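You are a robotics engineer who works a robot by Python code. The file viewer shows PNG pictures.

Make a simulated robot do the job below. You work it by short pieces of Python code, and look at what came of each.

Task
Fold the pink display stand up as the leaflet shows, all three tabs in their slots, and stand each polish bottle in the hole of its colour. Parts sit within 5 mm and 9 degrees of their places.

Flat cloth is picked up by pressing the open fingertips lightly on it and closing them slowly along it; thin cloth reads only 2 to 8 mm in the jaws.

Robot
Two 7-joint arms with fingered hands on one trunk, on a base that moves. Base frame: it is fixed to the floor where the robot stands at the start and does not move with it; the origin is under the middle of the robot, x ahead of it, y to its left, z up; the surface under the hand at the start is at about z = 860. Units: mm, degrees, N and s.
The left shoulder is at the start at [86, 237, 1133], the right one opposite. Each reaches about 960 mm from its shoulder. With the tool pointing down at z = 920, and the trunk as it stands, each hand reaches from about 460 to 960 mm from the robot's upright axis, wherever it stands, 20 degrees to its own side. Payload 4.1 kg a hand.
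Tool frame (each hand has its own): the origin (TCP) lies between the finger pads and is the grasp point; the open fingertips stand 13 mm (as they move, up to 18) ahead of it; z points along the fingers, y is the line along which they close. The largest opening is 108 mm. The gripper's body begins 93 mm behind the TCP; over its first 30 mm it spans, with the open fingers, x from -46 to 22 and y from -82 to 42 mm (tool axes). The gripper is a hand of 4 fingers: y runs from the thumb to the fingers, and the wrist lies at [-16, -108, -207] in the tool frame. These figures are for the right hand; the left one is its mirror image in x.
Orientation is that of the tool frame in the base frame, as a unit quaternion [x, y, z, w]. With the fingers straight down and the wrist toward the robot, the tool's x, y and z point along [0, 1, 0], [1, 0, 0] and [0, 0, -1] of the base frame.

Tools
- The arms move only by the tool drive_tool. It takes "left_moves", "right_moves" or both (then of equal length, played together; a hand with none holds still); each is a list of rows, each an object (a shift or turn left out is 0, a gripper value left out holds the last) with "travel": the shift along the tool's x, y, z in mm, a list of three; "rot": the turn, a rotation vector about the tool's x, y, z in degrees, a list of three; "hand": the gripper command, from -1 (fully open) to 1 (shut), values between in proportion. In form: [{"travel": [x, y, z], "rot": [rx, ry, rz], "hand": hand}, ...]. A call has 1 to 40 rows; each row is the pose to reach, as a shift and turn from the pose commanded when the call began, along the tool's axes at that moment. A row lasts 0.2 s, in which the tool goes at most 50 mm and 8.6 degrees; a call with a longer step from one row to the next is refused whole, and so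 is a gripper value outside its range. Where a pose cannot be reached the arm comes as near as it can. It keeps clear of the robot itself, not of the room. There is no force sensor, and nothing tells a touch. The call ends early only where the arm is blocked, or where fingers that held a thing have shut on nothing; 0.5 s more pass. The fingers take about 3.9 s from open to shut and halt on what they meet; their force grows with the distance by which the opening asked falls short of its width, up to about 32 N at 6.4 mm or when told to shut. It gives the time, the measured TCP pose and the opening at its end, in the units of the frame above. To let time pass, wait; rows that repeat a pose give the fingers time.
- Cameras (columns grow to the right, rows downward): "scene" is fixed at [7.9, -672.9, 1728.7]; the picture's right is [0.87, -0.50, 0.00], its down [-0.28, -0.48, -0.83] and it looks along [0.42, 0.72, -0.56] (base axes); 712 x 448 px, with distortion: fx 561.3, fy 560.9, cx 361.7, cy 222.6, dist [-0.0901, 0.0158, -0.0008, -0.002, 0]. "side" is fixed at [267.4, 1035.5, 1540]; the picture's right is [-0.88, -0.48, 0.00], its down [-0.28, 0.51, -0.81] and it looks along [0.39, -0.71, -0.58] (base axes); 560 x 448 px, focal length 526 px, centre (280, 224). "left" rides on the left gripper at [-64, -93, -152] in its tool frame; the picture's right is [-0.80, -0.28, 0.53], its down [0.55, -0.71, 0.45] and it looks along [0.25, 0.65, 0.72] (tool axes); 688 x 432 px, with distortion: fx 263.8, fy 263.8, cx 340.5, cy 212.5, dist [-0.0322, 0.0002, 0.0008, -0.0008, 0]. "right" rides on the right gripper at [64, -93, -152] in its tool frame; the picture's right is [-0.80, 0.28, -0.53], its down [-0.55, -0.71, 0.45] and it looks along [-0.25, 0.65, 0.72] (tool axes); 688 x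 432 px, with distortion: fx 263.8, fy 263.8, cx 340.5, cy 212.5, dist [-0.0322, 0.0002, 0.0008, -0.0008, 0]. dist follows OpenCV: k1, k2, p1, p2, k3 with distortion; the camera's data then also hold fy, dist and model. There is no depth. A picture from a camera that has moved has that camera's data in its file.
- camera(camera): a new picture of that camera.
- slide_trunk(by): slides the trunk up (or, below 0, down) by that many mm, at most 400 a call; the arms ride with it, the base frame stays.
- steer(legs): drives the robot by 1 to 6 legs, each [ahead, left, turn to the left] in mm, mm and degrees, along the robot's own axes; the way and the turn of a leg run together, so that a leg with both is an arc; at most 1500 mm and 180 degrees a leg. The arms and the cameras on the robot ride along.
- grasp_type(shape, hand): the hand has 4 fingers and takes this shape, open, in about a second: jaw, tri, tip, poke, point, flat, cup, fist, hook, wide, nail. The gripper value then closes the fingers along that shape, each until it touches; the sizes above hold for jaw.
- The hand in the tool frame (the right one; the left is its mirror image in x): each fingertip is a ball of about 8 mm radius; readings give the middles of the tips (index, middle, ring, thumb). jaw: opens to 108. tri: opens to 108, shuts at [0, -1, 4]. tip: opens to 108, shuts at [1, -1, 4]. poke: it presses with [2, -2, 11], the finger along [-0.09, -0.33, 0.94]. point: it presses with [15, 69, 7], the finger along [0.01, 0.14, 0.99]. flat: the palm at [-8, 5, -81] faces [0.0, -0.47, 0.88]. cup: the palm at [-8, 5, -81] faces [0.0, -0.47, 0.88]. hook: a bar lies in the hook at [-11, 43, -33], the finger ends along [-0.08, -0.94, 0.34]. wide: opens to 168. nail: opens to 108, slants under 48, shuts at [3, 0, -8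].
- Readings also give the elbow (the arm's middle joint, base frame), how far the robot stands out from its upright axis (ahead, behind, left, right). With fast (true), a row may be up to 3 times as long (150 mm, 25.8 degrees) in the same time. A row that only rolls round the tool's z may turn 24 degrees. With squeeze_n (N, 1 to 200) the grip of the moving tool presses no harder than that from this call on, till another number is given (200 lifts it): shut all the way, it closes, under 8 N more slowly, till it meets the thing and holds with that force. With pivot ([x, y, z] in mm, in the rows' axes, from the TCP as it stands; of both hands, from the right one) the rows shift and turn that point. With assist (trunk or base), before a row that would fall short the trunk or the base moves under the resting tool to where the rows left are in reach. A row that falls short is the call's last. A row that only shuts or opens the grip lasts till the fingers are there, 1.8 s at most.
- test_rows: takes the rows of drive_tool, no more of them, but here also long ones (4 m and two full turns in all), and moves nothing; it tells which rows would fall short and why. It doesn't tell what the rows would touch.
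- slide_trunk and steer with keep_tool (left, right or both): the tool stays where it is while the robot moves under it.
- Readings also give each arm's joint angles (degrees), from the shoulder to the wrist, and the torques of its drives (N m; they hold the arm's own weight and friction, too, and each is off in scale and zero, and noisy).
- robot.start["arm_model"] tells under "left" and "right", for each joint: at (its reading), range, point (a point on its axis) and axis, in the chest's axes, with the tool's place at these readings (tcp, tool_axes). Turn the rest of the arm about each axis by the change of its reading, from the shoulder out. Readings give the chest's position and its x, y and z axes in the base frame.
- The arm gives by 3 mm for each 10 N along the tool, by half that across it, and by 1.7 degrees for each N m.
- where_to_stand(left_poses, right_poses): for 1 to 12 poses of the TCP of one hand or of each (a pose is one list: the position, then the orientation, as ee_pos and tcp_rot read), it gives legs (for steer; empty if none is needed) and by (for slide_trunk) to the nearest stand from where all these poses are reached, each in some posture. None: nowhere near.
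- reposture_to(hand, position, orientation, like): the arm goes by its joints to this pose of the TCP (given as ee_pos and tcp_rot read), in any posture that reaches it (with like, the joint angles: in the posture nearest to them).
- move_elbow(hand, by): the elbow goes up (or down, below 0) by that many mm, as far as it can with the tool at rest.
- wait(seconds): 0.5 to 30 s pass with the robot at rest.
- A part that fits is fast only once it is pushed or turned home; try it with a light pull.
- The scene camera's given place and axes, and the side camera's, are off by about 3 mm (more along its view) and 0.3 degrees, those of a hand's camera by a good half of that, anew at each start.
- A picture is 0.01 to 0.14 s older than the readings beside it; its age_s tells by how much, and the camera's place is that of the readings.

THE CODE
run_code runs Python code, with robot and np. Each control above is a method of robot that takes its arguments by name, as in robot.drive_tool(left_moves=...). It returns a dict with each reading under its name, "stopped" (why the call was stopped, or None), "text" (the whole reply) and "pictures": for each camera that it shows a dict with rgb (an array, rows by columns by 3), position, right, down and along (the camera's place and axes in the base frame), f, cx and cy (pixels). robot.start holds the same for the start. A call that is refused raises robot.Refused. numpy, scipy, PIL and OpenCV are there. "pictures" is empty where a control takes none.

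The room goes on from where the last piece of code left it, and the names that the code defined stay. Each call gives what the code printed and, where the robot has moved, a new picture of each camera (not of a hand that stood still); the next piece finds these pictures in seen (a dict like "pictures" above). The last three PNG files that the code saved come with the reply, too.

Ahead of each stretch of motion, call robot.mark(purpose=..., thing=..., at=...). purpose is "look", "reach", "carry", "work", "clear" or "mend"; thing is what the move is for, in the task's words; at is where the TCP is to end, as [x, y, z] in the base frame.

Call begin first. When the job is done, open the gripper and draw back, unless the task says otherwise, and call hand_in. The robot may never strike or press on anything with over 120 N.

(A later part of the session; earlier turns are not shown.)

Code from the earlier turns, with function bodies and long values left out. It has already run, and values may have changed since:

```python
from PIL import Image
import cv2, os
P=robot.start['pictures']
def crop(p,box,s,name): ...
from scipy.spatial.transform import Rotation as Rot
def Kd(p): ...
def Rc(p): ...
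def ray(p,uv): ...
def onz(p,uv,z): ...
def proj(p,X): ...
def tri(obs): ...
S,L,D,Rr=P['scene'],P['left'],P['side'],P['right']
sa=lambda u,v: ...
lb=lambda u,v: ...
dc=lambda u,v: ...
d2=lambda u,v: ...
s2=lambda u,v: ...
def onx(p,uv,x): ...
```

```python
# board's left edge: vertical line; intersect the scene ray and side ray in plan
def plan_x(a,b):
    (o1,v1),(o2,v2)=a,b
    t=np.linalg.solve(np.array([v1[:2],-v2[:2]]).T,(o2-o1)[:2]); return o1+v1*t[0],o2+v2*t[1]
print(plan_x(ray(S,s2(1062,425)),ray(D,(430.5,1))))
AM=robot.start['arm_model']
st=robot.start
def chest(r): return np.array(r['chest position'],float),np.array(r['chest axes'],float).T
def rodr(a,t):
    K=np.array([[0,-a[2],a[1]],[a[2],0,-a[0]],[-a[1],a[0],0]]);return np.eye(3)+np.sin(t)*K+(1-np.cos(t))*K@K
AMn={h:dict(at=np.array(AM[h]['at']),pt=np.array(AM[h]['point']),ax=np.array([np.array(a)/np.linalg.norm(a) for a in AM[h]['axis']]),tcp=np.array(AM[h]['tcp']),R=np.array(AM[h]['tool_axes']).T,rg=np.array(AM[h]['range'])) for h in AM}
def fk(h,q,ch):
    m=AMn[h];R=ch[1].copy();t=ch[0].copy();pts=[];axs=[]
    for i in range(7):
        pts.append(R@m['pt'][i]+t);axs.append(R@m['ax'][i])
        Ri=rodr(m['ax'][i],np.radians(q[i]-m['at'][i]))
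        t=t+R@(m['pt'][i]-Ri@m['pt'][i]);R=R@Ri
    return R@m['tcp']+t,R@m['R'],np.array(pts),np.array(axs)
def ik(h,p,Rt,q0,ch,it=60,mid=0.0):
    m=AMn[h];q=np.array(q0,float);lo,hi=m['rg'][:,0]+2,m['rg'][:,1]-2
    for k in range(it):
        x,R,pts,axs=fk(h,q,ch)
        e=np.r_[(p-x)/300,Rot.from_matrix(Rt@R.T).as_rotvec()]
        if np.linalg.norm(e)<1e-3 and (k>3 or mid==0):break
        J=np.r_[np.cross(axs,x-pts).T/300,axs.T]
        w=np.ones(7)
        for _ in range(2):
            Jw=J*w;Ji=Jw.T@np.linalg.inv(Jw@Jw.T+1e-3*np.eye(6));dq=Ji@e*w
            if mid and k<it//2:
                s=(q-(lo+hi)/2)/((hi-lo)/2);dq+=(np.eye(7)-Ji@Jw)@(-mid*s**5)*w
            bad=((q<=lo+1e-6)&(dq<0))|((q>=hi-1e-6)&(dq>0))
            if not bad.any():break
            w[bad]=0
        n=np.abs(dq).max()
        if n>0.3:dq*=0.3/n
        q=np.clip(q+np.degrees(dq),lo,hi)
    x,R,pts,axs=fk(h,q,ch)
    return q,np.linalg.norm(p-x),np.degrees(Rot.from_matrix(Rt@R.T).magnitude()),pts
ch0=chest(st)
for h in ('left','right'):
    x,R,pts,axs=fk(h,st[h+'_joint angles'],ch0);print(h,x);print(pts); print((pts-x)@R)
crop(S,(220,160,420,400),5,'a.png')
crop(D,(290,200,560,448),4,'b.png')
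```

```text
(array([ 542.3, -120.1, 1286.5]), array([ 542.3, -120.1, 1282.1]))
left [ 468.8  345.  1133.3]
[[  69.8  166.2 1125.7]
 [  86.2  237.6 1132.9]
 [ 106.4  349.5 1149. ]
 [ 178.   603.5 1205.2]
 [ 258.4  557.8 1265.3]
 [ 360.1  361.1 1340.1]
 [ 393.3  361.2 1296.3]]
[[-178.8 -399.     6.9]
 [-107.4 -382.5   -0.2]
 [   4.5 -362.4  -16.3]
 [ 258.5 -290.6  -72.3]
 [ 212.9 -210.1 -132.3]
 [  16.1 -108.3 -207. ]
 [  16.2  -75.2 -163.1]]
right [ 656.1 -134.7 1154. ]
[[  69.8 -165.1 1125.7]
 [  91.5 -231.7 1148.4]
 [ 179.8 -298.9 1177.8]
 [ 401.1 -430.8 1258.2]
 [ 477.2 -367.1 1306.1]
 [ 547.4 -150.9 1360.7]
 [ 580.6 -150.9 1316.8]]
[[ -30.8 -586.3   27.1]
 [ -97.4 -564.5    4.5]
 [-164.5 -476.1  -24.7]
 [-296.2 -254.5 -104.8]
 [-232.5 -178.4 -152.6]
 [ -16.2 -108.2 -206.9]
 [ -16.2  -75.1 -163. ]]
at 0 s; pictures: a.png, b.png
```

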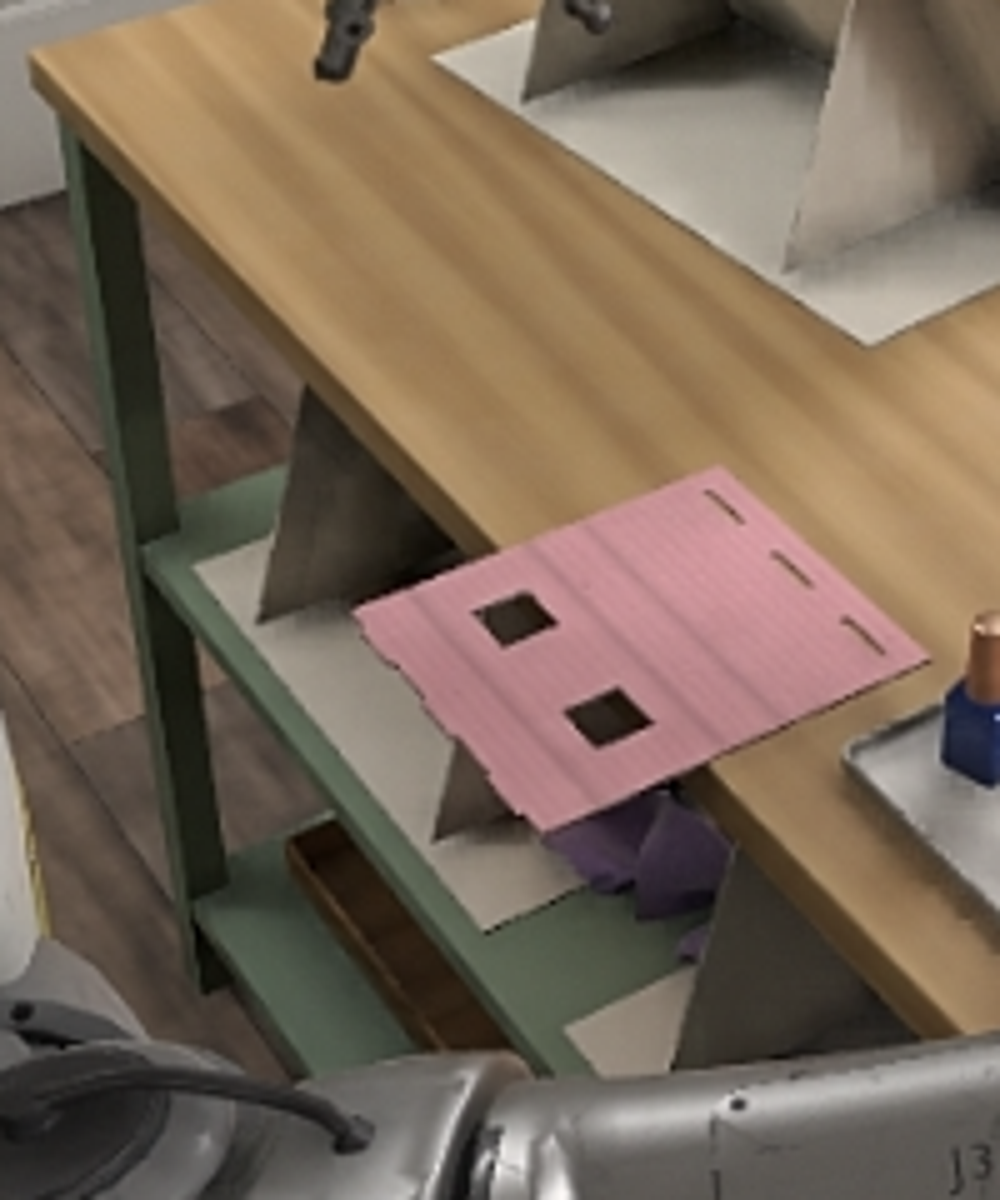

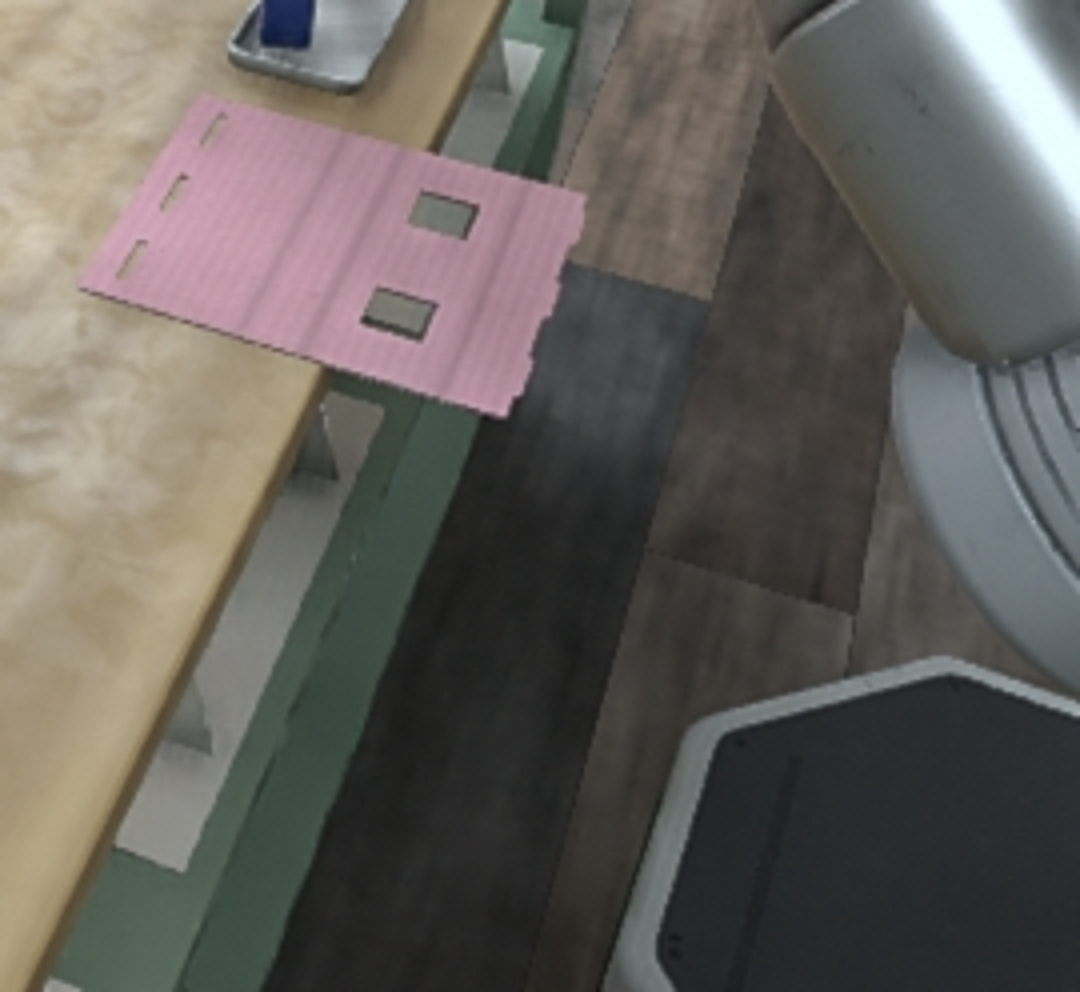

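```python
def pose(r,h): return np.array(r[h+'_ee_pos'],float),Rot.from_quat(r[h+'_tcp_rot']).as_matrix()
pl,Rl=pose(st,'left');pr,Rrr=pose(st,'right')
CAM={'left':((L['position']-pl)@Rl,Rc(L)@Rl),'right':((Rr['position']-pr)@Rrr,Rc(Rr)@Rrr)}
print(CAM['left'][0],np.round(CAM['left'][1],3).tolist())
def camat(h,p,R):
    c=dict(P[h]);c['position']=p+R@CAM[h][0];M=CAM[h][1]@R.T;c['right'],c['down'],c['along']=M;return c
mask=np.zeros((432,688),np.uint8)
cv2.fillPoly(mask,[(np.array([(0,390),(145,450),(280,370),(520,295),(600,305),(700,365),(760,440),(700,520),(720,600),(850,800),(830,840),(620,745),(490,630),(260,860),(220,950),(0,950)])/2.2).astype(np.int32)],1)
mask[0]=1;mask[-1]=1;mask[:,0]=1;mask[:,-1]=1
dist=cv2.distanceTransform(1-mask,cv2.DIST_L2,5)-cv2.distanceTransform(mask,cv2.DIST_L2,5)
LF=np.array([[752,385,1130],[686,796,1131],[842,820,866],[905,412,866.]])
grid=np.array([(LF[0]*(1-a)+LF[1]*a)*(1-b)+(LF[3]*(1-a)+LF[2]*a)*b for a in np.linspace(0,1,5) for b in np.linspace(0,1,4)])
from scipy.optimize import minimize
q0=np.array(st['left_joint angles'])
def ev(q,full=False):
    x,R,pts,_=fk('left',q,ch0);c=camat('left',x,R)
    cc=(grid-c['position'])@Rc(c).T
    if cc[:,2].min()<60: return 1e4-cc[:,2].min()
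    uv=cc[:,:2]/cc[:,2:]*263.8+[340.5,212.5]
    uc=np.clip(uv,0,[687,431]);d=dist[uc[:,1].astype(int),uc[:,0].astype(int)]-np.linalg.norm(uv-uc,axis=1)
    g=uv.reshape(5,4,2);a=g[1:,:-1]-g[:-1,:-1];b=g[:-1,1:]-g[:-1,:-1];ar=(a[...,0]*b[...,1]-a[...,1]*b[...,0])/(104*103)
    res=np.sqrt(np.maximum(ar,0)).mean()+np.minimum(ar,0).mean()
    hp=np.r_[x+np.array([[0,70,10],[0,-70,10],[30,70,10]])@R.T,pts[3:]]
    rad=np.array([10,10,10,70,60,65,50])
    cl=(hp[:,2]-rad-1131)[hp[:,0]>560]
    cl=cl.min() if len(cl) else 100
    ang=np.degrees(Rot.from_matrix(R@Rl.T).magnitude())
    cost=np.maximum(12-d,0).sum()*.5-400*min(res,0.75)+3*max(60-cl,0)+0.8*ang+0.03*np.linalg.norm(x-pl)+0.05*np.abs(q-q0).sum()
    if full:return dict(cost=cost,res=res,d=d.min(),cl=cl,ang=ang,x=x,cam=c['position'],rv=Rot.from_matrix(R@Rl.T).as_rotvec(degrees=True),q=q)
    return cost
from scipy.optimize import differential_evolution
bd=AMn['left']['rg']+[8,-8];bd[3,0]=25
for s in range(3):
    r=differential_evolution(ev,bd,seed=s,maxiter=150,popsize=12,polish=False,tol=1e-4)
    print(ev(r.x,True))
print(onz(S,(74,238),900),onz(S,(74,238),1050))
```

```text
[ -65.5  -93.7 -149.6] [[-0.799, -0.281, 0.532], [0.548, -0.704, 0.451], [0.248, 0.652, 0.716]]
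{'cost': np.float64(-26.80561187919259), 'res': np.float64(0.36111240125134986), 'd': np.float64(11.0), 'cl': np.float64(60.91755446734442), 'ang': np.float64(80.26474957969134), 'x': array([ 638.1,  577.4, 1231.5]), 'cam': array([ 660.5,  512.1, 1406.7]), 'rv': array([-17.2,   2.3,  78.4]), 'q': array([-56.9, 138.7,  70.5,  66.5,  94.2, -91.9,  90.1])}
{'cost': np.float64(-46.07955390174683), 'res': np.float64(0.33842416232852285), 'd': np.float64(12.0), 'cl': np.float64(61.36955782677319), 'ang': np.float64(79.386070687617), 'x': array([ 635.9,  574.2, 1230.4]), 'cam': array([ 652.7,  504.1, 1404.4]), 'rv': array([-17. ,   0. ,  77.6]), 'q': array([ -57.8,  139. ,   71. ,   44.9,  -87.7,   90.7, -111.3])}
{'cost': np.float64(-133.96241771079767), 'res': np.float64(0.5858457622509065), 'd': np.float64(11.996898651123047), 'cl': np.float64(59.811336395723856), 'ang': np.float64(82.89021425152406), 'x': array([ 684.9,  548.3, 1225.8]), 'cam': array([ 766.2,  475.9, 1379.4]), 'rv': array([-1.1, 17.2, 81.1]), 'q': array([ 117.3,   39. ,  117.1,   25.1,   36.9,   96.2, -147.4])}
[-58.3 714.3 900. ] [ -46.3  463.2 1050. ]
at 0 s; pictures: none, as the robot has not moved
```

```python
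from scipy.spatial.transform import Slerp, RotationSpline
from scipy.interpolate import CubicSpline, PchipInterpolator
CMD={'left':pose(st,'left'),'right':pose(st,'right')}
last=st
def Rv(*v): return Rot.from_rotvec(v,degrees=True).as_matrix()
def dense(start,wps,mm=35,deg=7,n=None,ease=True):
    ps=[start[0]]+[np.array(w[0],float) for w in wps];Rs=[start[1]]+[w[1] for w in wps]
    s=[0]
    for i in range(1,len(ps)):
        s.append(s[-1]+max(np.linalg.norm(ps[i]-ps[i-1])/mm,np.degrees(Rot.from_matrix(Rs[i]@Rs[i-1].T).magnitude())/deg,1e-3))
    f=PchipInterpolator(s,np.array(ps)) if len(ps)>2 else (lambda t:ps[0]+(ps[1]-ps[0])*t/s[-1])
    sl=Slerp(s,Rot.from_matrix(np.array(Rs)))
    if n is None:n=int(np.ceil(s[-1]))+(2 if ease else 0)
    w=np.ones(n)
    if ease and n>=4: w[0]=w[-1]=.35;w[1]=w[-2]=.75
    t=np.cumsum(w)/w.sum()*s[-1]
    return [(f(min(x,s[-1])),sl(min(x,s[-1])).as_matrix()) for x in t]
def rows(h,poses,hand=None):
    p0,R0=CMD[h];out=[]
    for i,(p,R) in enumerate(poses):
        r={'travel':[float(v) for v in R0.T@(p-p0)],'rot':[float(v) for v in Rot.from_matrix(R0.T@R).as_rotvec(degrees=True)]}
        if hand is not None:
            g=hand[i] if np.ndim(hand) else hand
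            if g is not None:r['hand']=float(g)
        out.append(r)
    return out
def test(left=None,right=None):
    kw={}
    if left:kw['left_moves']=rows('left',left)
    if right:kw['right_moves']=rows('right',right)
    r=robot.test_rows(**kw);print(r['text']);return r
LOG=[]
def show(r,hs=('left','right')):
    print('t',r['clock'],'stopped',r['stopped'],'chest',r['chest position'])
    for h in hs:
        p,R=pose(r,h)
        print(h,p,'err',p-CMD[h][0],Rot.from_matrix(R@CMD[h][1].T).as_rotvec(degrees=True),'open',r[h+'_opening'],'\n  q',r[h+'_joint angles'],'elbow',r[h+'_elbow'],'\n  tq',r[h+'_joint torques'],'\n  tips',r[h+'_fingertips'])
def drive(left=None,right=None,lh=None,rh=None,**kw):
    global last
    if left:kw['left_moves']=rows('left',left,lh)
    if right:kw['right_moves']=rows('right',right,rh)
    r=robot.drive_tool(**kw);last=r
    hs=[]
    for h,ps in (('left',left),('right',right)):
        if ps:
            hs.append(h);CMD[h]=ps[-1] if not r['stopped'] else pose(r,h)
    LOG.append((dict(CMD),r));show(r,hs)
    if r['stopped']:print(r['text'])
    return r
def gv(w): return 1-2*w/108
for tgt,rv in [((685,548,1230),(-1,17,81)),((700,530,1230),(0,15,75)),((720,520,1230),(0,10,70)),((740,520,1230),(0,0,70))]:
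    R=Rv(*rv)@Rl
    q,e,a,pts=ik('left',np.array(tgt)-[4,0,0],R,q0,ch0,it=200,mid=.05);print(e,a,ev(q,True))
    test(left=dense(CMD['left'],[(tgt,R)]))
```

```text
1.462049507147433 0.20458292711397497 {'cost': np.float64(-136.19394869534355), 'res': np.float64(0.573008346908958), 'd': np.float64(10.0), 'cl': np.float64(63.718751050114406), 'ang': np.float64(82.68321812707916), 'x': array([ 679.8,  547.5, 1229.4]), 'cam': array([ 760.2,  474.2, 1383.1]), 'rv': array([-1. , 16.8, 81. ]), 'q': array([ 108.9,   51.4,  -38. ,    6.7, -162. ,  110.2, -138.3])}
left hand would fall short: row 14 (row 14: joint 4 at its end (1 is at the shoulder); short by 3.0 mm and 1.0 degrees; another posture of the arm reaches the last pose; with assist the robot looks for a place from which the rows are in reach)
left fingertips at the last pose, as now bent (base frame): [[699.0, 604.0, 1212.0], [680.0, 608.0, 1215.0], [664.0, 611.0, 1222.0], [668.0, 488.0, 1243.0]]
0.1440126269226583 0.02561765088789305 {'cost': np.float64(-98.9051643333298), 'res': np.float64(0.5199142051746776), 'd': np.float64(-11.58759880065918), 'cl': np.float64(65.73580429481217), 'ang': np.float64(76.47743809806975), 'x': array([ 695.9,  530. , 1230. ]), 'cam': array([ 765. ,  445.8, 1383.6]), 'rv': array([-0., 15., 75.]), 'q': array([ 110.3,   52.5,  -74.2,   10.4, -124.1,  106.9, -137.7])}
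every row is in reach
left fingertips at the last pose, as now bent (base frame): [[720.0, 584.0, 1214.0], [702.0, 590.0, 1217.0], [686.0, 595.0, 1223.0], [677.0, 472.0, 1242.0]]
0.027949838150193577 0.009961256724714951 {'cost': np.float64(-50.78669721289426), 'res': np.float64(0.48130627300660694), 'd': np.float64(-40.944190979003906), 'cl': np.float64(69.61149402587671), 'ang': np.float64(70.71061468774953), 'x': array([ 716.,  520., 1230.]), 'cam': array([ 766.3,  424.4, 1384.2]), 'rv': array([-0., 10., 70.]), 'q': array([ 106.6,   55.8,  -62.8,   22. , -131. ,  106. , -134.9])}
every row is in reach
left fingertips at the last pose, as now bent (base frame): [[746.0, 572.0, 1218.0], [729.0, 580.0, 1220.0], [712.0, 586.0, 1225.0], [691.0, 464.0, 1238.0]]
0.027639686936270842 0.006549170869269587 {'cost': np.float64(-31.92426895491839), 'res': np.float64(0.48101829021953924), 'd': np.float64(-61.3162841796875), 'cl': np.float64(78.80554712046956), 'ang': np.float64(70.00325118508292), 'x': array([ 736.,  520., 1230.]), 'cam': array([ 765.6,  410. , 1379.9]), 'rv': array([-0., -0., 70.]), 'q': array([ 100.4,   59.1,  -51.9,   36.4, -139.7,  105.1, -127.1])}
every row is in reach
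left fingertips at the last pose, as now bent (base frame): [[767.0, 573.0, 1227.0], [750.0, 580.0, 1227.0], [733.0, 587.0, 1231.0], [711.0, 464.0, 1229.0]]
at 0 s; pictures: scene, side
```

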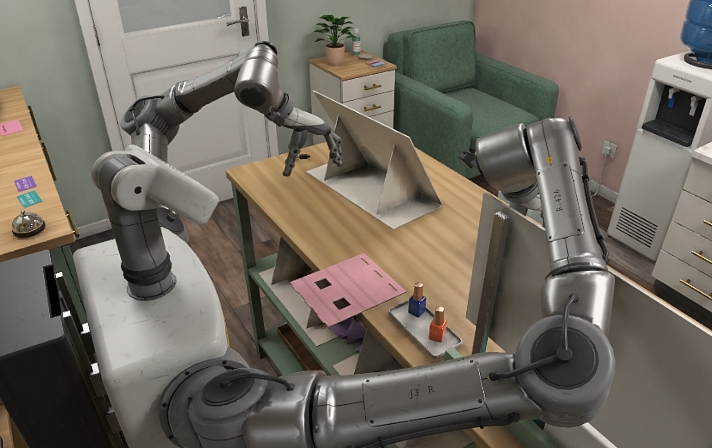

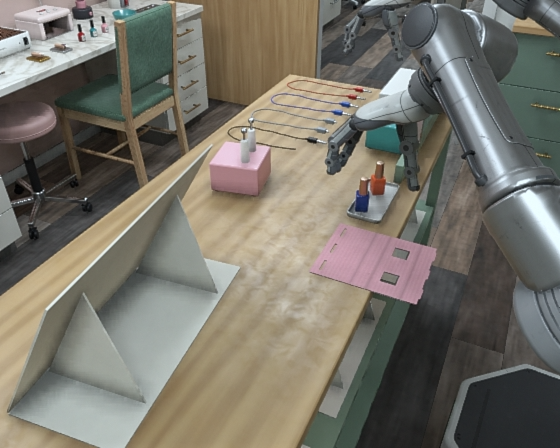

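```python
def ev2(q,ch=ch0,full=False):
    x,R,pts,_=fk('left',q,ch);c=camat('left',x,R)
    cc=(grid-c['position'])@Rc(c).T
    if cc[:,2].min()<60: return 1e4-cc[:,2].min()
    nn=cc[:,:2]/cc[:,2:];r2=np.minimum((nn**2).sum(1,keepdims=True),4)
    uv=nn*(1-.0322*r2)*263.8+[340.5,212.5]
    uc=np.clip(uv,0,[687,431]);d=dist[uc[:,1].astype(int),uc[:,0].astype(int)]-np.linalg.norm(uv-uc,axis=1)
    g=uv.reshape(5,4,2);a=g[1:,:-1]-g[:-1,:-1];b=g[:-1,1:]-g[:-1,:-1];ar=(a[...,0]*b[...,1]-a[...,1]*b[...,0])/np.linalg.norm(a,axis=2)/103
    res=ar.mean()
    hp=np.r_[x+np.array([[0,70,10],[0,-70,10],[30,70,10]])@R.T,pts[3:]]
    rad=np.array([10,10,10,70,60,65,50])
    cl=(hp[:,2]-rad-1131)[hp[:,0]>560]
    cl=cl.min() if len(cl) else 100
    ang=np.degrees(Rot.from_matrix(R@Rl.T).magnitude())
    cost=np.maximum(6-d,0).sum()*.5-1500*res+3*max(45-cl,0)+0.8*ang+0.03*np.linalg.norm(x-pl)+0.05*np.abs(q-q0).sum()
    if full:return dict(cost=cost,res=res,hres=np.linalg.norm(a,axis=2).mean()/104,d=d.min(),cl=cl,ang=ang,x=x,cam=c['position'],rv=Rot.from_matrix(R@Rl.T).as_rotvec(degrees=True),q=q,uv=uv[[0,3,16,19]])
    return cost
bd=np.array([[40,160],[0,130],[-130,30],[15,130],[-158,0],[10,110],[-166,0]])
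for dx,dz in [(0,0),(0,150),(150,0),(150,150)]:
    ch=(ch0[0]+[dx,0,dz],ch0[1])
    r=differential_evolution(ev2,bd,args=(ch,),seed=1,maxiter=200,popsize=12,polish=False,tol=1e-4)
    print(dx,dz,ev2(r.x,ch,True))
for z in (200,300,400):print(onz(D,(462,382),z),onz(D,(526,364),z))
```

```text
0 0 {'cost': np.float64(-1108.051425600042), 'res': np.float64(1.2259145121097044), 'hres': np.float64(1.0346958995147626), 'd': np.float64(-110.67510044418009), 'cl': np.float64(-134.4763250503388), 'ang': np.float64(114.73925762302366), 'x': array([ 716.2,  470.1, 1029. ]), 'cam': array([ 843.6,  397.4, 1147.1]), 'rv': array([ 16.4,   1.9, 113.5]), 'q': array([  99.5,   37.3, -129.9,   15. ,  -81.5,  109.9,  -86.4]), 'uv': array([[110.5, 409.9],
       [796.7, 411.2],
       [303.9,   3. ],
       [506.4,  73.6]])}
0 150 {'cost': np.float64(-1161.007786471438), 'res': np.float64(1.408600750632884), 'hres': np.float64(1.2062774571211972), 'd': np.float64(-350.1403101241225), 'cl': np.float64(-115.05358312774752), 'ang': np.float64(120.39704913462278), 'x': array([ 684.5,  459.7, 1048.8]), 'cam': array([ 830.1,  405.5, 1155.2]), 'rv': array([ 21.1,   9. , 118.2]), 'q': array([  88.6,   34.8, -129.8,   15.1,  -75.6,  109.9,  -79.1]), 'uv': array([[ 202.5,  423.5],
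       [1034.8,  456.6],
       [ 338.1,  -32.8],
       [ 572.5,   26.4]])}
150 0 {'cost': np.float64(-1362.8401021204556), 'res': np.float64(1.4470330838905296), 'hres': np.float64(1.0372833299814934), 'd': np.float64(-575.4873014684135), 'cl': np.float64(-19.676516493095505), 'ang': np.float64(90.41191959465156), 'x': array([ 816.1,  522.8, 1126.6]), 'cam': array([ 922.1,  367.2, 1122.9]), 'rv': array([60.1, 38.9, 55.2]), 'q': array([ 101.7,   36.1, -129. ,   15.2, -108.8,  109.7, -165.5]), 'uv': array([[ 462.9,  617.4],
       [1242.6, -144.6],
       [ 333.5,  241.9],
       [ 443.3,  107.7]])}
150 150 {'cost': np.float64(-1658.1245465193851), 'res': np.float64(2.154950088267488), 'hres': np.float64(1.8092564200219725), 'd': np.float64(-538.6550159900963), 'cl': np.float64(-131.47413156995788), 'ang': np.float64(123.16971567478734), 'x': array([ 717.5,  517.6, 1017.6]), 'cam': array([ 887.2,  507.2, 1098.6]), 'rv': array([ 22.2,  38.1, 115. ]), 'q': array([  87.2,   53.4, -129.7,   36.5,  -66. ,  109.7,  -86.3]), 'uv': array([[ 105. ,  691.8],
       [1204.4,  575.6],
       [ 191.1,  -32.3],
       [ 525.8, -104.2]])}
[ 266.9 -138.8  200. ] [ 103.4 -306.5  200. ]
[266.9 -51.2 300. ] [ 115.7 -206.4  300. ]
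[266.9  36.4 400. ] [ 127.9 -106.2  400. ]
at 0 s; pictures: none, as the robot has not moved
```

```python
LFp=np.array([(LF[0]*(1-a)+LF[1]*a)*(1-b)+(LF[3]*(1-a)+LF[2]*a)*b for a in np.linspace(0,1,15) for b in np.linspace(0,1,10)])
def ev2(q,ch=ch0,full=False):
    x,R,pts,_=fk('left',q,ch);c=camat('left',x,R)
    cc=(grid-c['position'])@Rc(c).T
    if cc[:,2].min()<60: return 1e5-cc[:,2].min()
    nn=cc[:,:2]/cc[:,2:];r2=np.minimum((nn**2).sum(1,keepdims=True),4)
    uv=nn*(1-.0322*r2)*263.8+[340.5,212.5]
    uc=np.clip(uv,0,[687,431]);d=dist[uc[:,1].astype(int),uc[:,0].astype(int)]-np.linalg.norm(uv-uc,axis=1)
    g=uv.reshape(5,4,2);a=g[1:,:-1]-g[:-1,:-1];b=g[:-1,1:]-g[:-1,:-1];ar=(a[...,0]*b[...,1]-a[...,1]*b[...,0])/np.linalg.norm(a,axis=2)/103
    res=np.sort(ar.ravel())[:7].mean()
    hp=np.r_[x+np.array([[0,70,10],[0,-70,10],[30,70,10],[10,30,-80],[10,-30,-110]])@R.T,pts[3:]]
    rad=np.array([10,10,10,45,45,70,60,65,50])
    cl=(np.linalg.norm(hp[:,None]-LFp,axis=2).min(1)-rad).min();cl=min(cl,(hp[:,2]-rad-930).min())
    ang=np.degrees(Rot.from_matrix(R@Rl.T).magnitude())
    cost=np.maximum(6-d,0).sum()*2-1500*res+10*max(45-cl,0)+0.8*ang+0.03*np.linalg.norm(x-pl)+0.05*np.abs(q-q0).sum()
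    if full:return dict(cost=cost,res=res,hres=np.linalg.norm(a,axis=2).mean()/104,d=d.min(),cl=cl,ang=ang,x=x,cam=c['position'],rv=Rot.from_matrix(R@Rl.T).as_rotvec(degrees=True),q=q,uv=uv[[0,3,16,19]].tolist())
    return cost
for dx,dz in [(0,0),(130,0)]:
    ch=(ch0[0]+[dx,0,dz],ch0[1])
    r=differential_evolution(ev2,bd,args=(ch,),seed=1,maxiter=200,popsize=12,polish=False,tol=1e-4)
    print(dx,dz,ev2(r.x,ch,True))
print(ev2(np.array([ 108.9,   51.4,  -38. ,    6.7, -162. ,  110.2, -138.3]),ch0,True))
```

```text
0 0 {'cost': np.float64(-476.2841881723422), 'res': np.float64(0.3984144345354001), 'hres': np.float64(0.35525536440205985), 'd': np.float64(2.799999952316284), 'cl': np.float64(45.164341930773396), 'ang': np.float64(105.04042069298153), 'x': array([ 770. ,  376.1, 1144.6]), 'cam': array([ 863.6,  221.6, 1198. ]), 'rv': array([ 35.4, -28.4,  94.7]), 'q': array([ 106.7,   22. , -126.2,   15.3, -113.4,  110. ,  -91.8]), 'uv': [[338.4686271328893, 284.46768880232366], [681.3105039290328, 425.8757940091948], [363.8495024312088, 189.7645069053456], [489.03704373921835, 242.79280627468026]]}
130 0 {'cost': np.float64(-799.1132899307704), 'res': np.float64(0.6094185685588778), 'hres': np.float64(0.33301378546790417), 'd': np.float64(6.0), 'cl': np.float64(44.97204144628563), 'ang': np.float64(102.89069120597229), 'x': array([809.8, 271.4, 997.8]), 'cam': array([ 942.9,  209.3, 1115.8]), 'rv': array([13.7, 21.9, 99.6]), 'q': array([ 107.2,   34.4, -130. ,   39.4,  -60.9,  110. ,  -77.4]), 'uv': [[132.87694540959973, 147.56227319380395], [463.9061180029075, 111.36518705552652], [178.16982091738302, 7.479971353491379], [345.0157389006238, 6.71485961574362]]}
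{'cost': np.float64(-288.97844129522775), 'res': np.float64(0.2539442864686907), 'hres': np.float64(0.8656475921243229), 'd': np.float64(14.796897888183594), 'cl': np.float64(69.69610176832937), 'ang': np.float64(82.58706490849231), 'x': array([ 680.3,  546.9, 1229.9]), 'cam': array([ 760.4,  473.4, 1383.6]), 'rv': array([-1. , 16.7, 80.9]), 'q': array([ 108.9,   51.4,  -38. ,    6.7, -162. ,  110.2, -138.3]), 'uv': [[636.6721630417994, 396.45704116594106], [658.1404775515898, 243.0871430109104], [298.3004854504278, 135.71199245171852], [422.17365269345805, 125.3070590371599]]}
at 0 s; pictures: none, as the robot has not moved
```

```python
def ev3(q,ch=ch0):
    e=ev2(q,ch,True)
    if not isinstance(e,dict):return e
    return e['cost']+1500*max(0.68-e['hres'],0)
bd[2,0]=-110
r=differential_evolution(ev3,bd,seed=1,maxiter=250,popsize=12,polish=False,tol=1e-4)
e=ev2(r.x,ch0,True);print(e)
look=(e['x']+[3,0,0],Rv(*e['rv'])@Rl)
mid=(np.array([590,400,1200.]),Rv(*(e['rv']*.45))@Rl)
pth=dense(CMD['left'],[mid,look]);test(left=pth)
q=q0
for p,R in pth:
    q,e1,a,pts=ik('left',p-[4,0,0],R,q,ch0)
    hp=np.r_[p+np.array([[0,70,10],[0,-70,10],[30,70,10],[10,30,-80],[10,-30,-110]])@R.T,pts[3:]]
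    print(p,q,round(e1),(np.linalg.norm(hp[:,None]-LFp,axis=2).min(1)-[10,10,10,45,45,70,60,65,50]).min().round())
```

```text
{'cost': np.float64(-438.0861134630456), 'res': np.float64(0.3613543408683252), 'hres': np.float64(0.9760555650841264), 'd': np.float64(6.0), 'cl': np.float64(45.02272138849076), 'ang': np.float64(98.63967915462847), 'x': array([ 684.4,  491.4, 1135.9]), 'cam': array([ 787.4,  442.9, 1285.9]), 'rv': array([-1.7, 18.7, 96.8]), 'q': array([ 108.6,   56.3, -110. ,   28.4,  -85.9,  110. , -102.7]), 'uv': [[536.8800230561053, 425.93594455398284], [678.2428654153049, 251.96955059024054], [268.40748005765494, 34.58181551026263], [440.4421915340815, 60.32608025758623]]}
every row is in reach
left fingertips at the last pose, as now bent (base frame): [[685.0, 549.0, 1118.0], [666.0, 548.0, 1122.0], [649.0, 547.0, 1129.0], [688.0, 430.0, 1149.0]]
[ 480.3  348.1 1138.2] [  52.6   92.   -13.   116.4  -91.1   92.5 -137.6] 0 191.0
[ 494.6  353.3 1150.6] [  59.1   89.   -17.1  113.   -93.9   98.1 -134.8] 0 179.0
[ 513.1  360.5 1165.4] [  65.7   85.6  -21.4  108.3  -97.6  104.2 -131.7] 0 162.0
[ 530.9  368.2 1177.8] [  70.9   82.6  -24.9  103.4 -101.3  109.3 -129.1] 0 147.0
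[ 548.   376.2 1187.8] [  75.6   80.3  -28.8   98.6 -104.5  113.  -126.7] 0 134.0
[ 564.2  384.6 1194.9] [  82.6   80.4  -38.2   93.7 -104.9  113.  -123.5] 0 122.0
[ 579.4  393.3 1199.1] [  88.8   79.9  -47.    88.8 -105.1  113.  -120.4] 0 111.0
[ 593.6  402.4 1200. ] [  94.    78.8  -55.    83.9 -105.1  113.  -117.3] 0 101.0
[ 607.2  411.9 1198.9] [  98.4   77.4  -62.3   78.8 -104.9  113.  -114.3] 0 92.0
[ 620.4  421.8 1196.2] [ 101.8   75.6  -68.8   73.4 -104.4  113.  -111.6] 0 83.0
[ 633.   432.2 1191.8] [ 104.5   73.4  -74.8   67.6 -103.7  113.  -109.1] 0 73.0
[ 645.1  443.  1185.5] [ 106.3   71.   -79.9   61.4 -102.8  113.  -106.9] 0 65.0
[ 656.6  454.2 1177.1] [ 107.2   68.2  -84.6   54.8 -101.7  113.  -104.9] 0 55.0
[ 667.3  465.8 1166.4] [ 107.5   65.2  -88.9   47.7 -100.3  113.  -103.4] 0 48.0
[ 677.3  477.8 1153.3] [ 107.    61.8  -92.9   39.7  -98.7  113.  -102.4] 0 43.0
[ 684.3  487.  1141.8] [ 106.2   58.8  -95.9   32.7  -97.1  113.  -102.2] 0 41.0
[ 687.4  491.4 1135.9] [ 105.7   57.2  -97.4   29.1  -96.3  113.  -102.4] 0 42.0
at 0 s; pictures: scene, side
```

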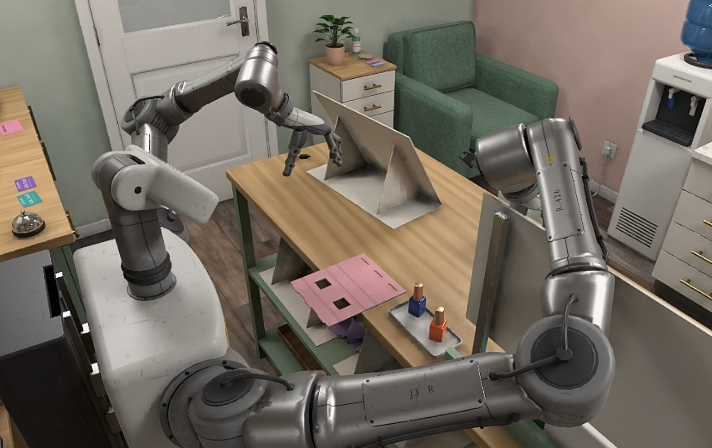

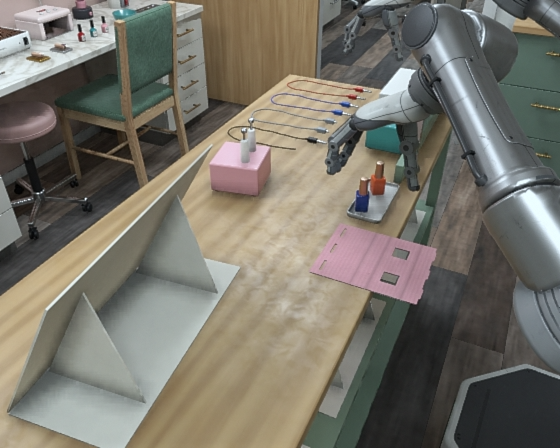

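```python
look=(np.array([690,490,1158.]),look[1])
pth=dense(CMD['left'],[((590,405,1175),mid[1]),look])
robot.mark(purpose='look',thing='leaflet',at=look[0].tolist())
r=drive(left=pth)
def snap(c): return robot.camera(camera=c)['pictures'][c]
c=snap('left');LK=c
def rect(c,o,ex,ey,w,h,s):
    u,v=np.meshgrid(np.arange(int(w*s))/s,np.arange(int(h*s))/s)
    X=np.array(o)+u[...,None]*np.array(ex)+v[...,None]*np.array(ey)
    cc=(X-c['position'])@Rc(c).T;x=cc[...,0]/cc[...,2];y=cc[...,1]/cc[...,2];K,d=Kd(c);r2=x*x+y*y
    k=1+d[0]*r2+d[1]*r2*r2
    xx=x*k+2*d[2]*x*y+d[3]*(r2+2*x*x);yy=y*k+d[2]*(r2+2*y*y)+2*d[3]*x*y
    return cv2.remap(c['rgb'],(xx*K[0,0]+K[0,2]).astype(np.float32),(yy*K[1,1]+K[1,2]).astype(np.float32),cv2.INTER_CUBIC)
un=lambda v:np.array(v,float)/np.linalg.norm(v)
ex=un(LF[1]-LF[0]);ey=un(LF[3]-LF[0])
Image.fromarray(rect(c,LF[0]-20*ex-20*ey,ex,ey,460,350,3)).save('a.png')
```

```text
t 4.6 stopped None chest [5.1, 0.7, 1124.3]
left [ 688.   489.9 1158.2] err [-2.  -0.1  0.2] [-0.2 -0.2  0.2] open 107.7 
  q [106.7, 56.0, -92.0, 25.6, -102.3, 115.8, -105.1] elbow [393.0, 410.5, 1302.0] 
  tq [23.15, 3.98, 4.52, -1.37, 0.24, -0.08, 0.07] 
  tips [[-9.4, 61.2, 3.8], [10.5, 62.5, 3.6], [27.8, 61.7, -0.6], [6.1, -61.3, 2.7]]
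at 5 s; pictures: scene, left, side, a.png
```

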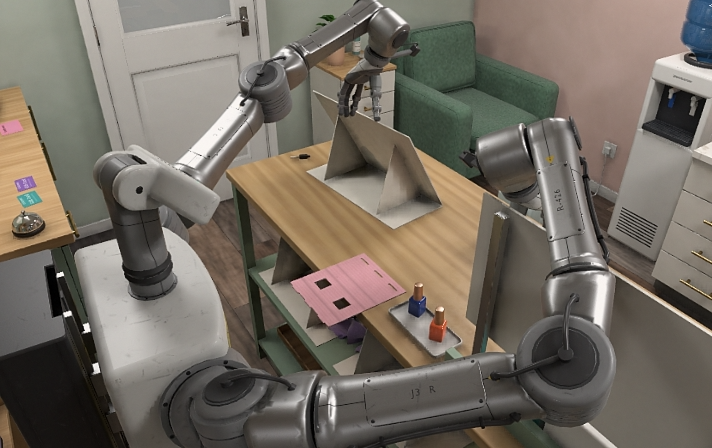

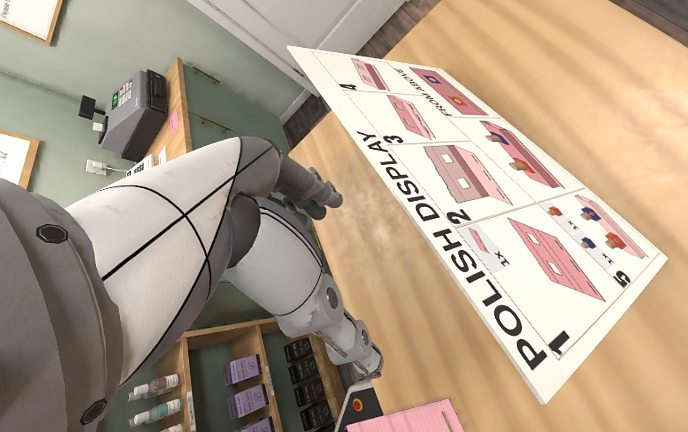

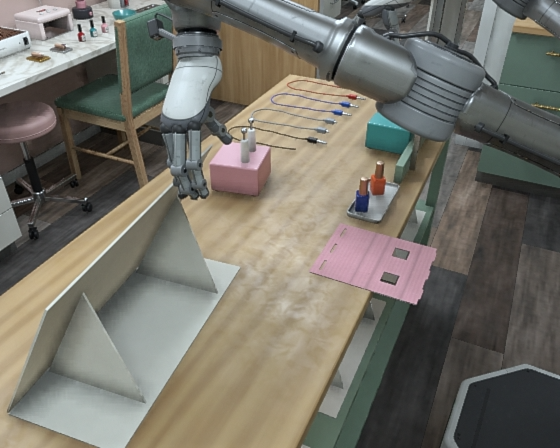

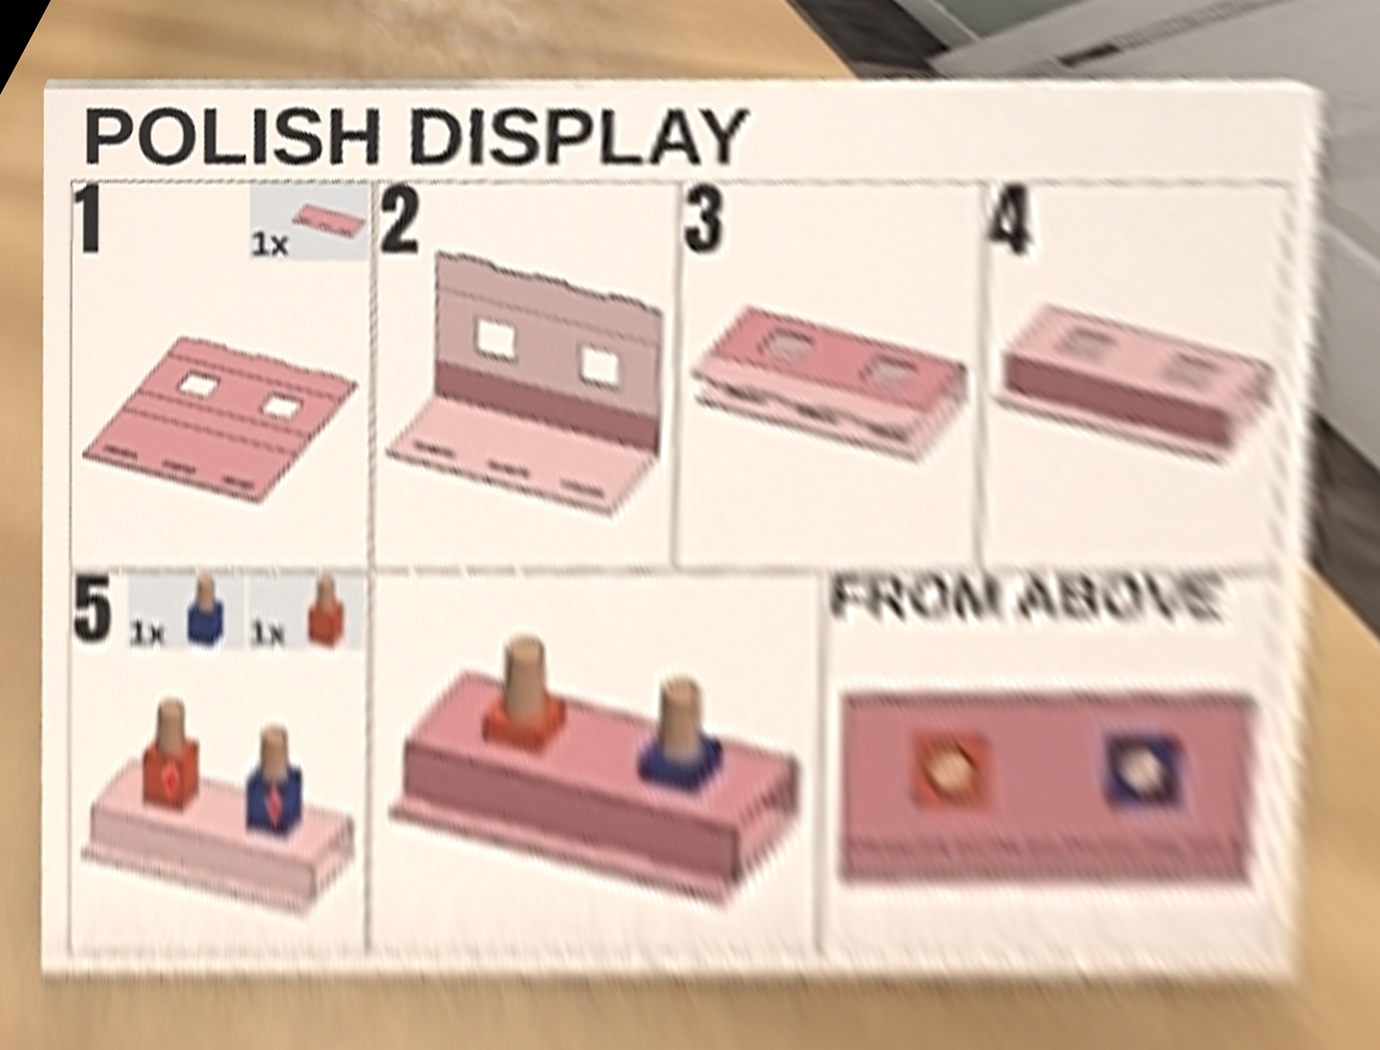

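```python
def ony(p,uv,y):
    o,v=ray(p,uv); return o+v*(y-o[1])/v[1]
for n,uv in [('knuckle',(918,322)),('pip',(866,377)),('dip',(853,418)),('tip',(865,445)),('back',(985,255)),('palm',(985,325)),('thumb base',(1058,322)),('thumb j',(1060,385)),('thumb ip',(1062,447)),('thumb tip',(1075,488)),('flange top',(1085,178)),('flange bot',(1145,295))]:
    print(n,(ony(D,d2(*uv),346+(28 if n in('knuckle','pip','dip','tip','palm') else 12))-pl)@Rl)
# card rectified
th=np.radians(3.4);eu=np.array([np.cos(th),np.sin(th),0]);evv=np.array([-np.sin(th),np.cos(th),0]);ez=np.array([0,0,1.])
O=np.array([513,223,865.])
im=rect(L,O+110*eu+110*evv,-evv,-eu,220,260,5)
for k in range(0,261,10):
    cv2.line(im,(0,k*5),(15,k*5),(0,0,0),1);cv2.putText(im,str(110-k),(17,k*5+4),0,.4,(0,0,0))
for k in range(0,221,10):
    cv2.line(im,(k*5,0),(k*5,15),(0,0,0),1);cv2.putText(im,str(110-k),(k*5-10,28),0,.4,(0,0,0))
Image.fromarray(im).save('a.png')
g=im.astype(float).mean(2)
pr_=g[:,480:620].mean(1)
from scipy.ndimage import gaussian_filter1d
ps=gaussian_filter1d(pr_,5)
print([(110-i/5,round(ps[i])) for i in range(10,1290) if ps[i]==ps[max(i-30,0):i+30].min()])
crop(L,(420,175,530,260),10,'b.png')
crop(LK,(335,380,475,432),8,'c.png')
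```

```text
knuckle [ 28.2  34.2 -85.7]
pip [ 28.2  62.9 -45.1]
dip [ 28.2  69.6 -16.6]
tip [28.2 60.9 -0.6]
back [  12.2    5.4 -124.2]
palm [ 28.2  -3.9 -92.2]
thumb base [ 12.2 -38.9 -95.1]
thumb j [ 12.2 -45.1 -59.1]
thumb ip [ 12.2 -51.6 -21.8]
thumb tip [ 12.2 -62.6   2. ]
flange top [  12.2  -41.6 -173.7]
flange bot [  12.2  -81.3 -119.3]
[(89.4, 166), (68.2, 105), (47.0, 206), (38.8, 204), (15.799999999999997, 197), (1.5999999999999943, 178), (-12.0, 193), (-30.599999999999994, 171), (-44.80000000000001, 182), (-52.400000000000006, 180), (-59.80000000000001, 181), (-75.6, 180), (-83.19999999999999, 178), (-96.80000000000001, 159), (-120.19999999999999, 168), (-132.6, 47)]
at 5 s; pictures: a.png, b.png, c.png
```

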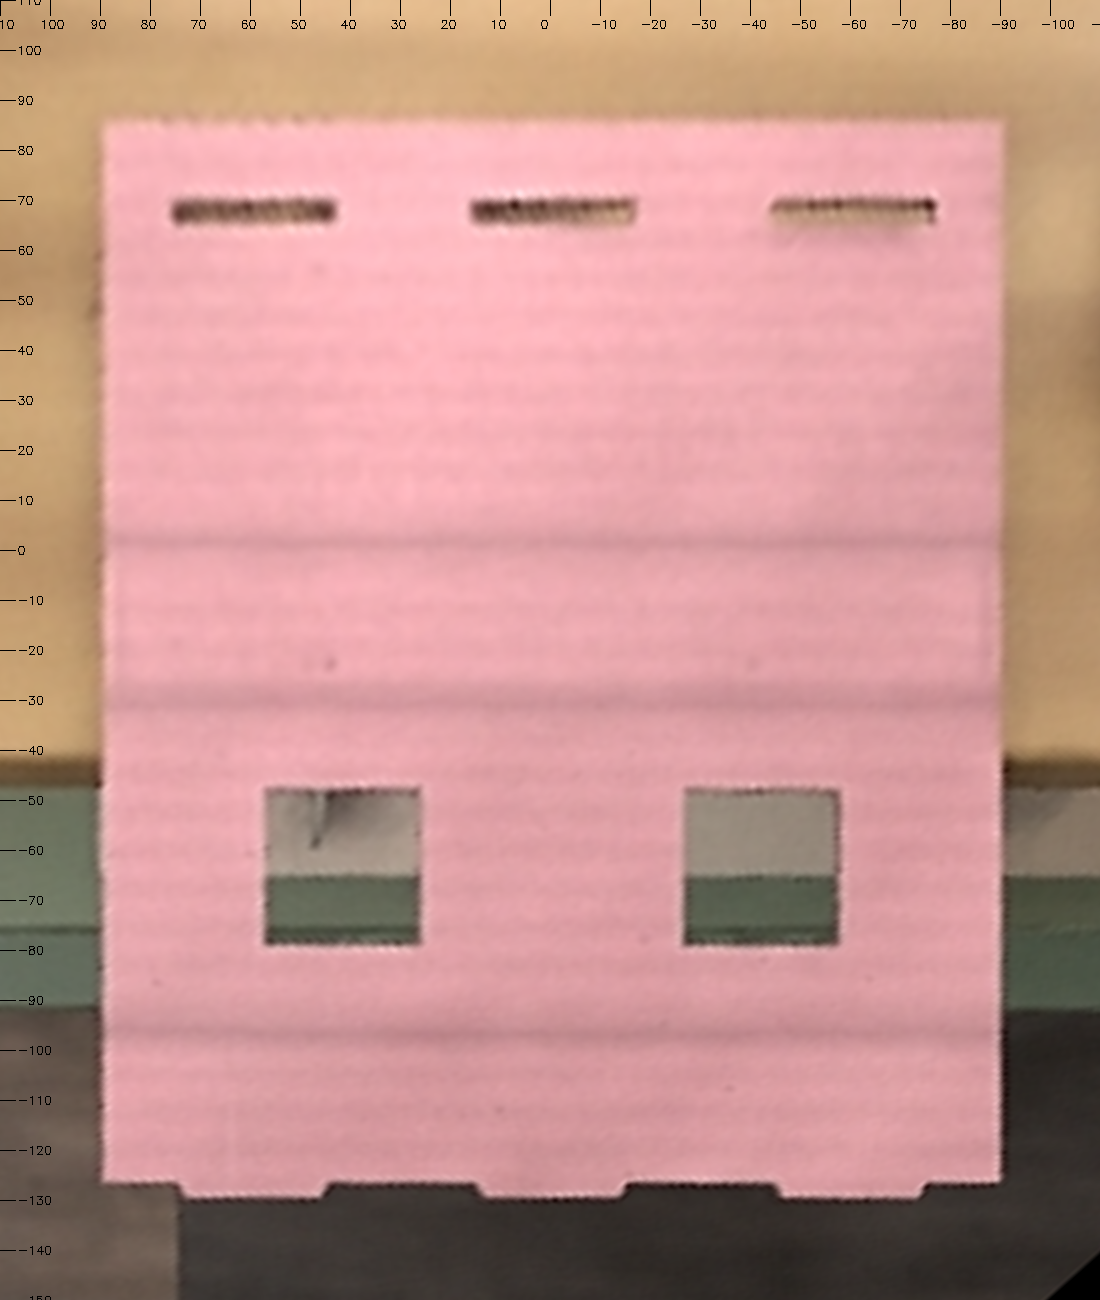

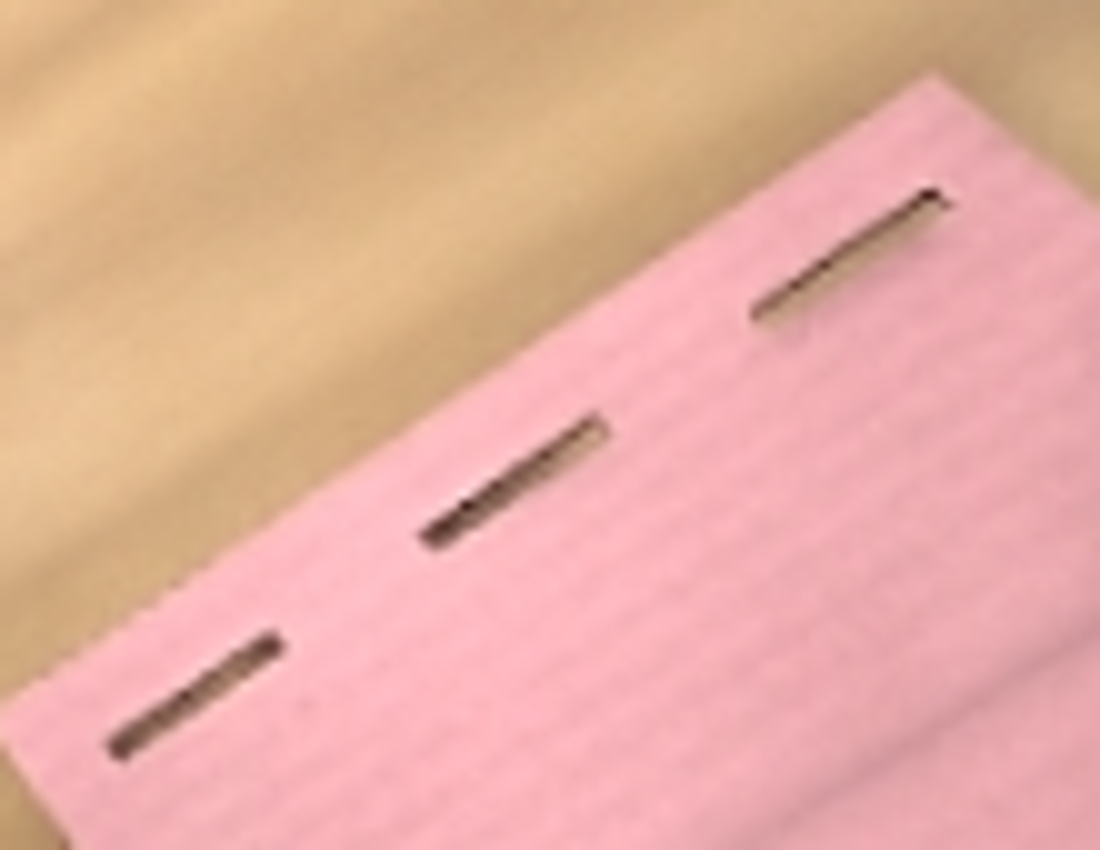

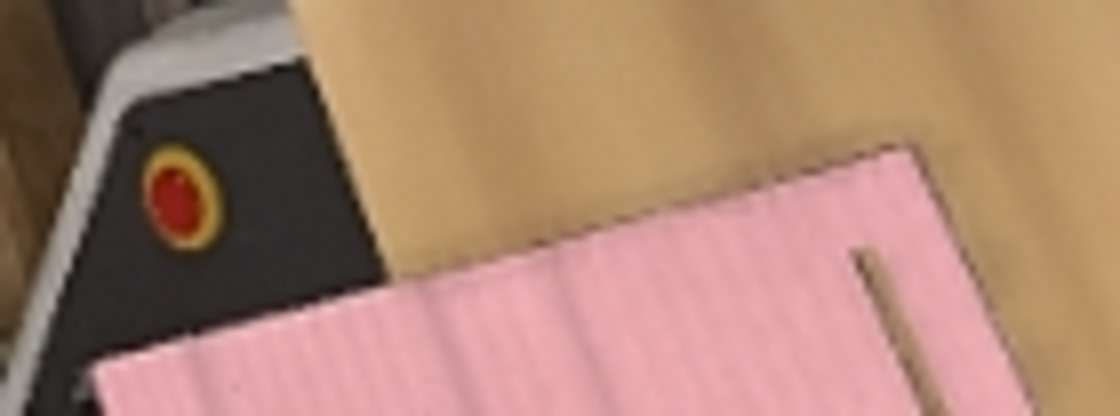

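```python
robot.mark(purpose='reach',thing='pink display stand (hold its base)',at=[530,415,890])
r=robot.grasp_type(shape='flat',hand='left');last=r;show(r)
```

```text
t 5.5 stopped None chest [5.3, 0.7, 1124.3]
left [ 688.4  489.7 1158. ] err [-1.6 -0.3  0. ] [-0.2 -0.   0.2] open 0.0 
  q [106.6, 56.0, -92.0, 25.5, -102.4, 115.8, -105.2] elbow [393.0, 410.5, 1302.0] 
  tq [23.07, 4.28, 4.32, -0.55, 0.13, -0.1, 0.16] 
  tips [[-12.4, 101.5, -24.1], [13.0, 110.2, -16.0], [33.4, 100.9, -21.8], [-12.9, 49.0, -24.3]]
right [ 661.1 -134.7 1152.1] err [ 0.  -0.3  0.3] [0. 0. 0.] open 107.7 
  q [95.4, 56.6, -56.8, 89.1, -105.1, 90.5, -128.4] elbow [399.2, -428.3, 1260.3] 
  tq [19.79, 7.15, 8.56, 0.73, 0.27, -0.74, -0.06] 
  tips [[8.5, 60.7, 4.9], [-9.4, 61.9, 4.6], [-28.0, 61.9, -0.4], [-7.6, -60.0, 1.9]]
at 5 s; pictures: scene, left, side
```

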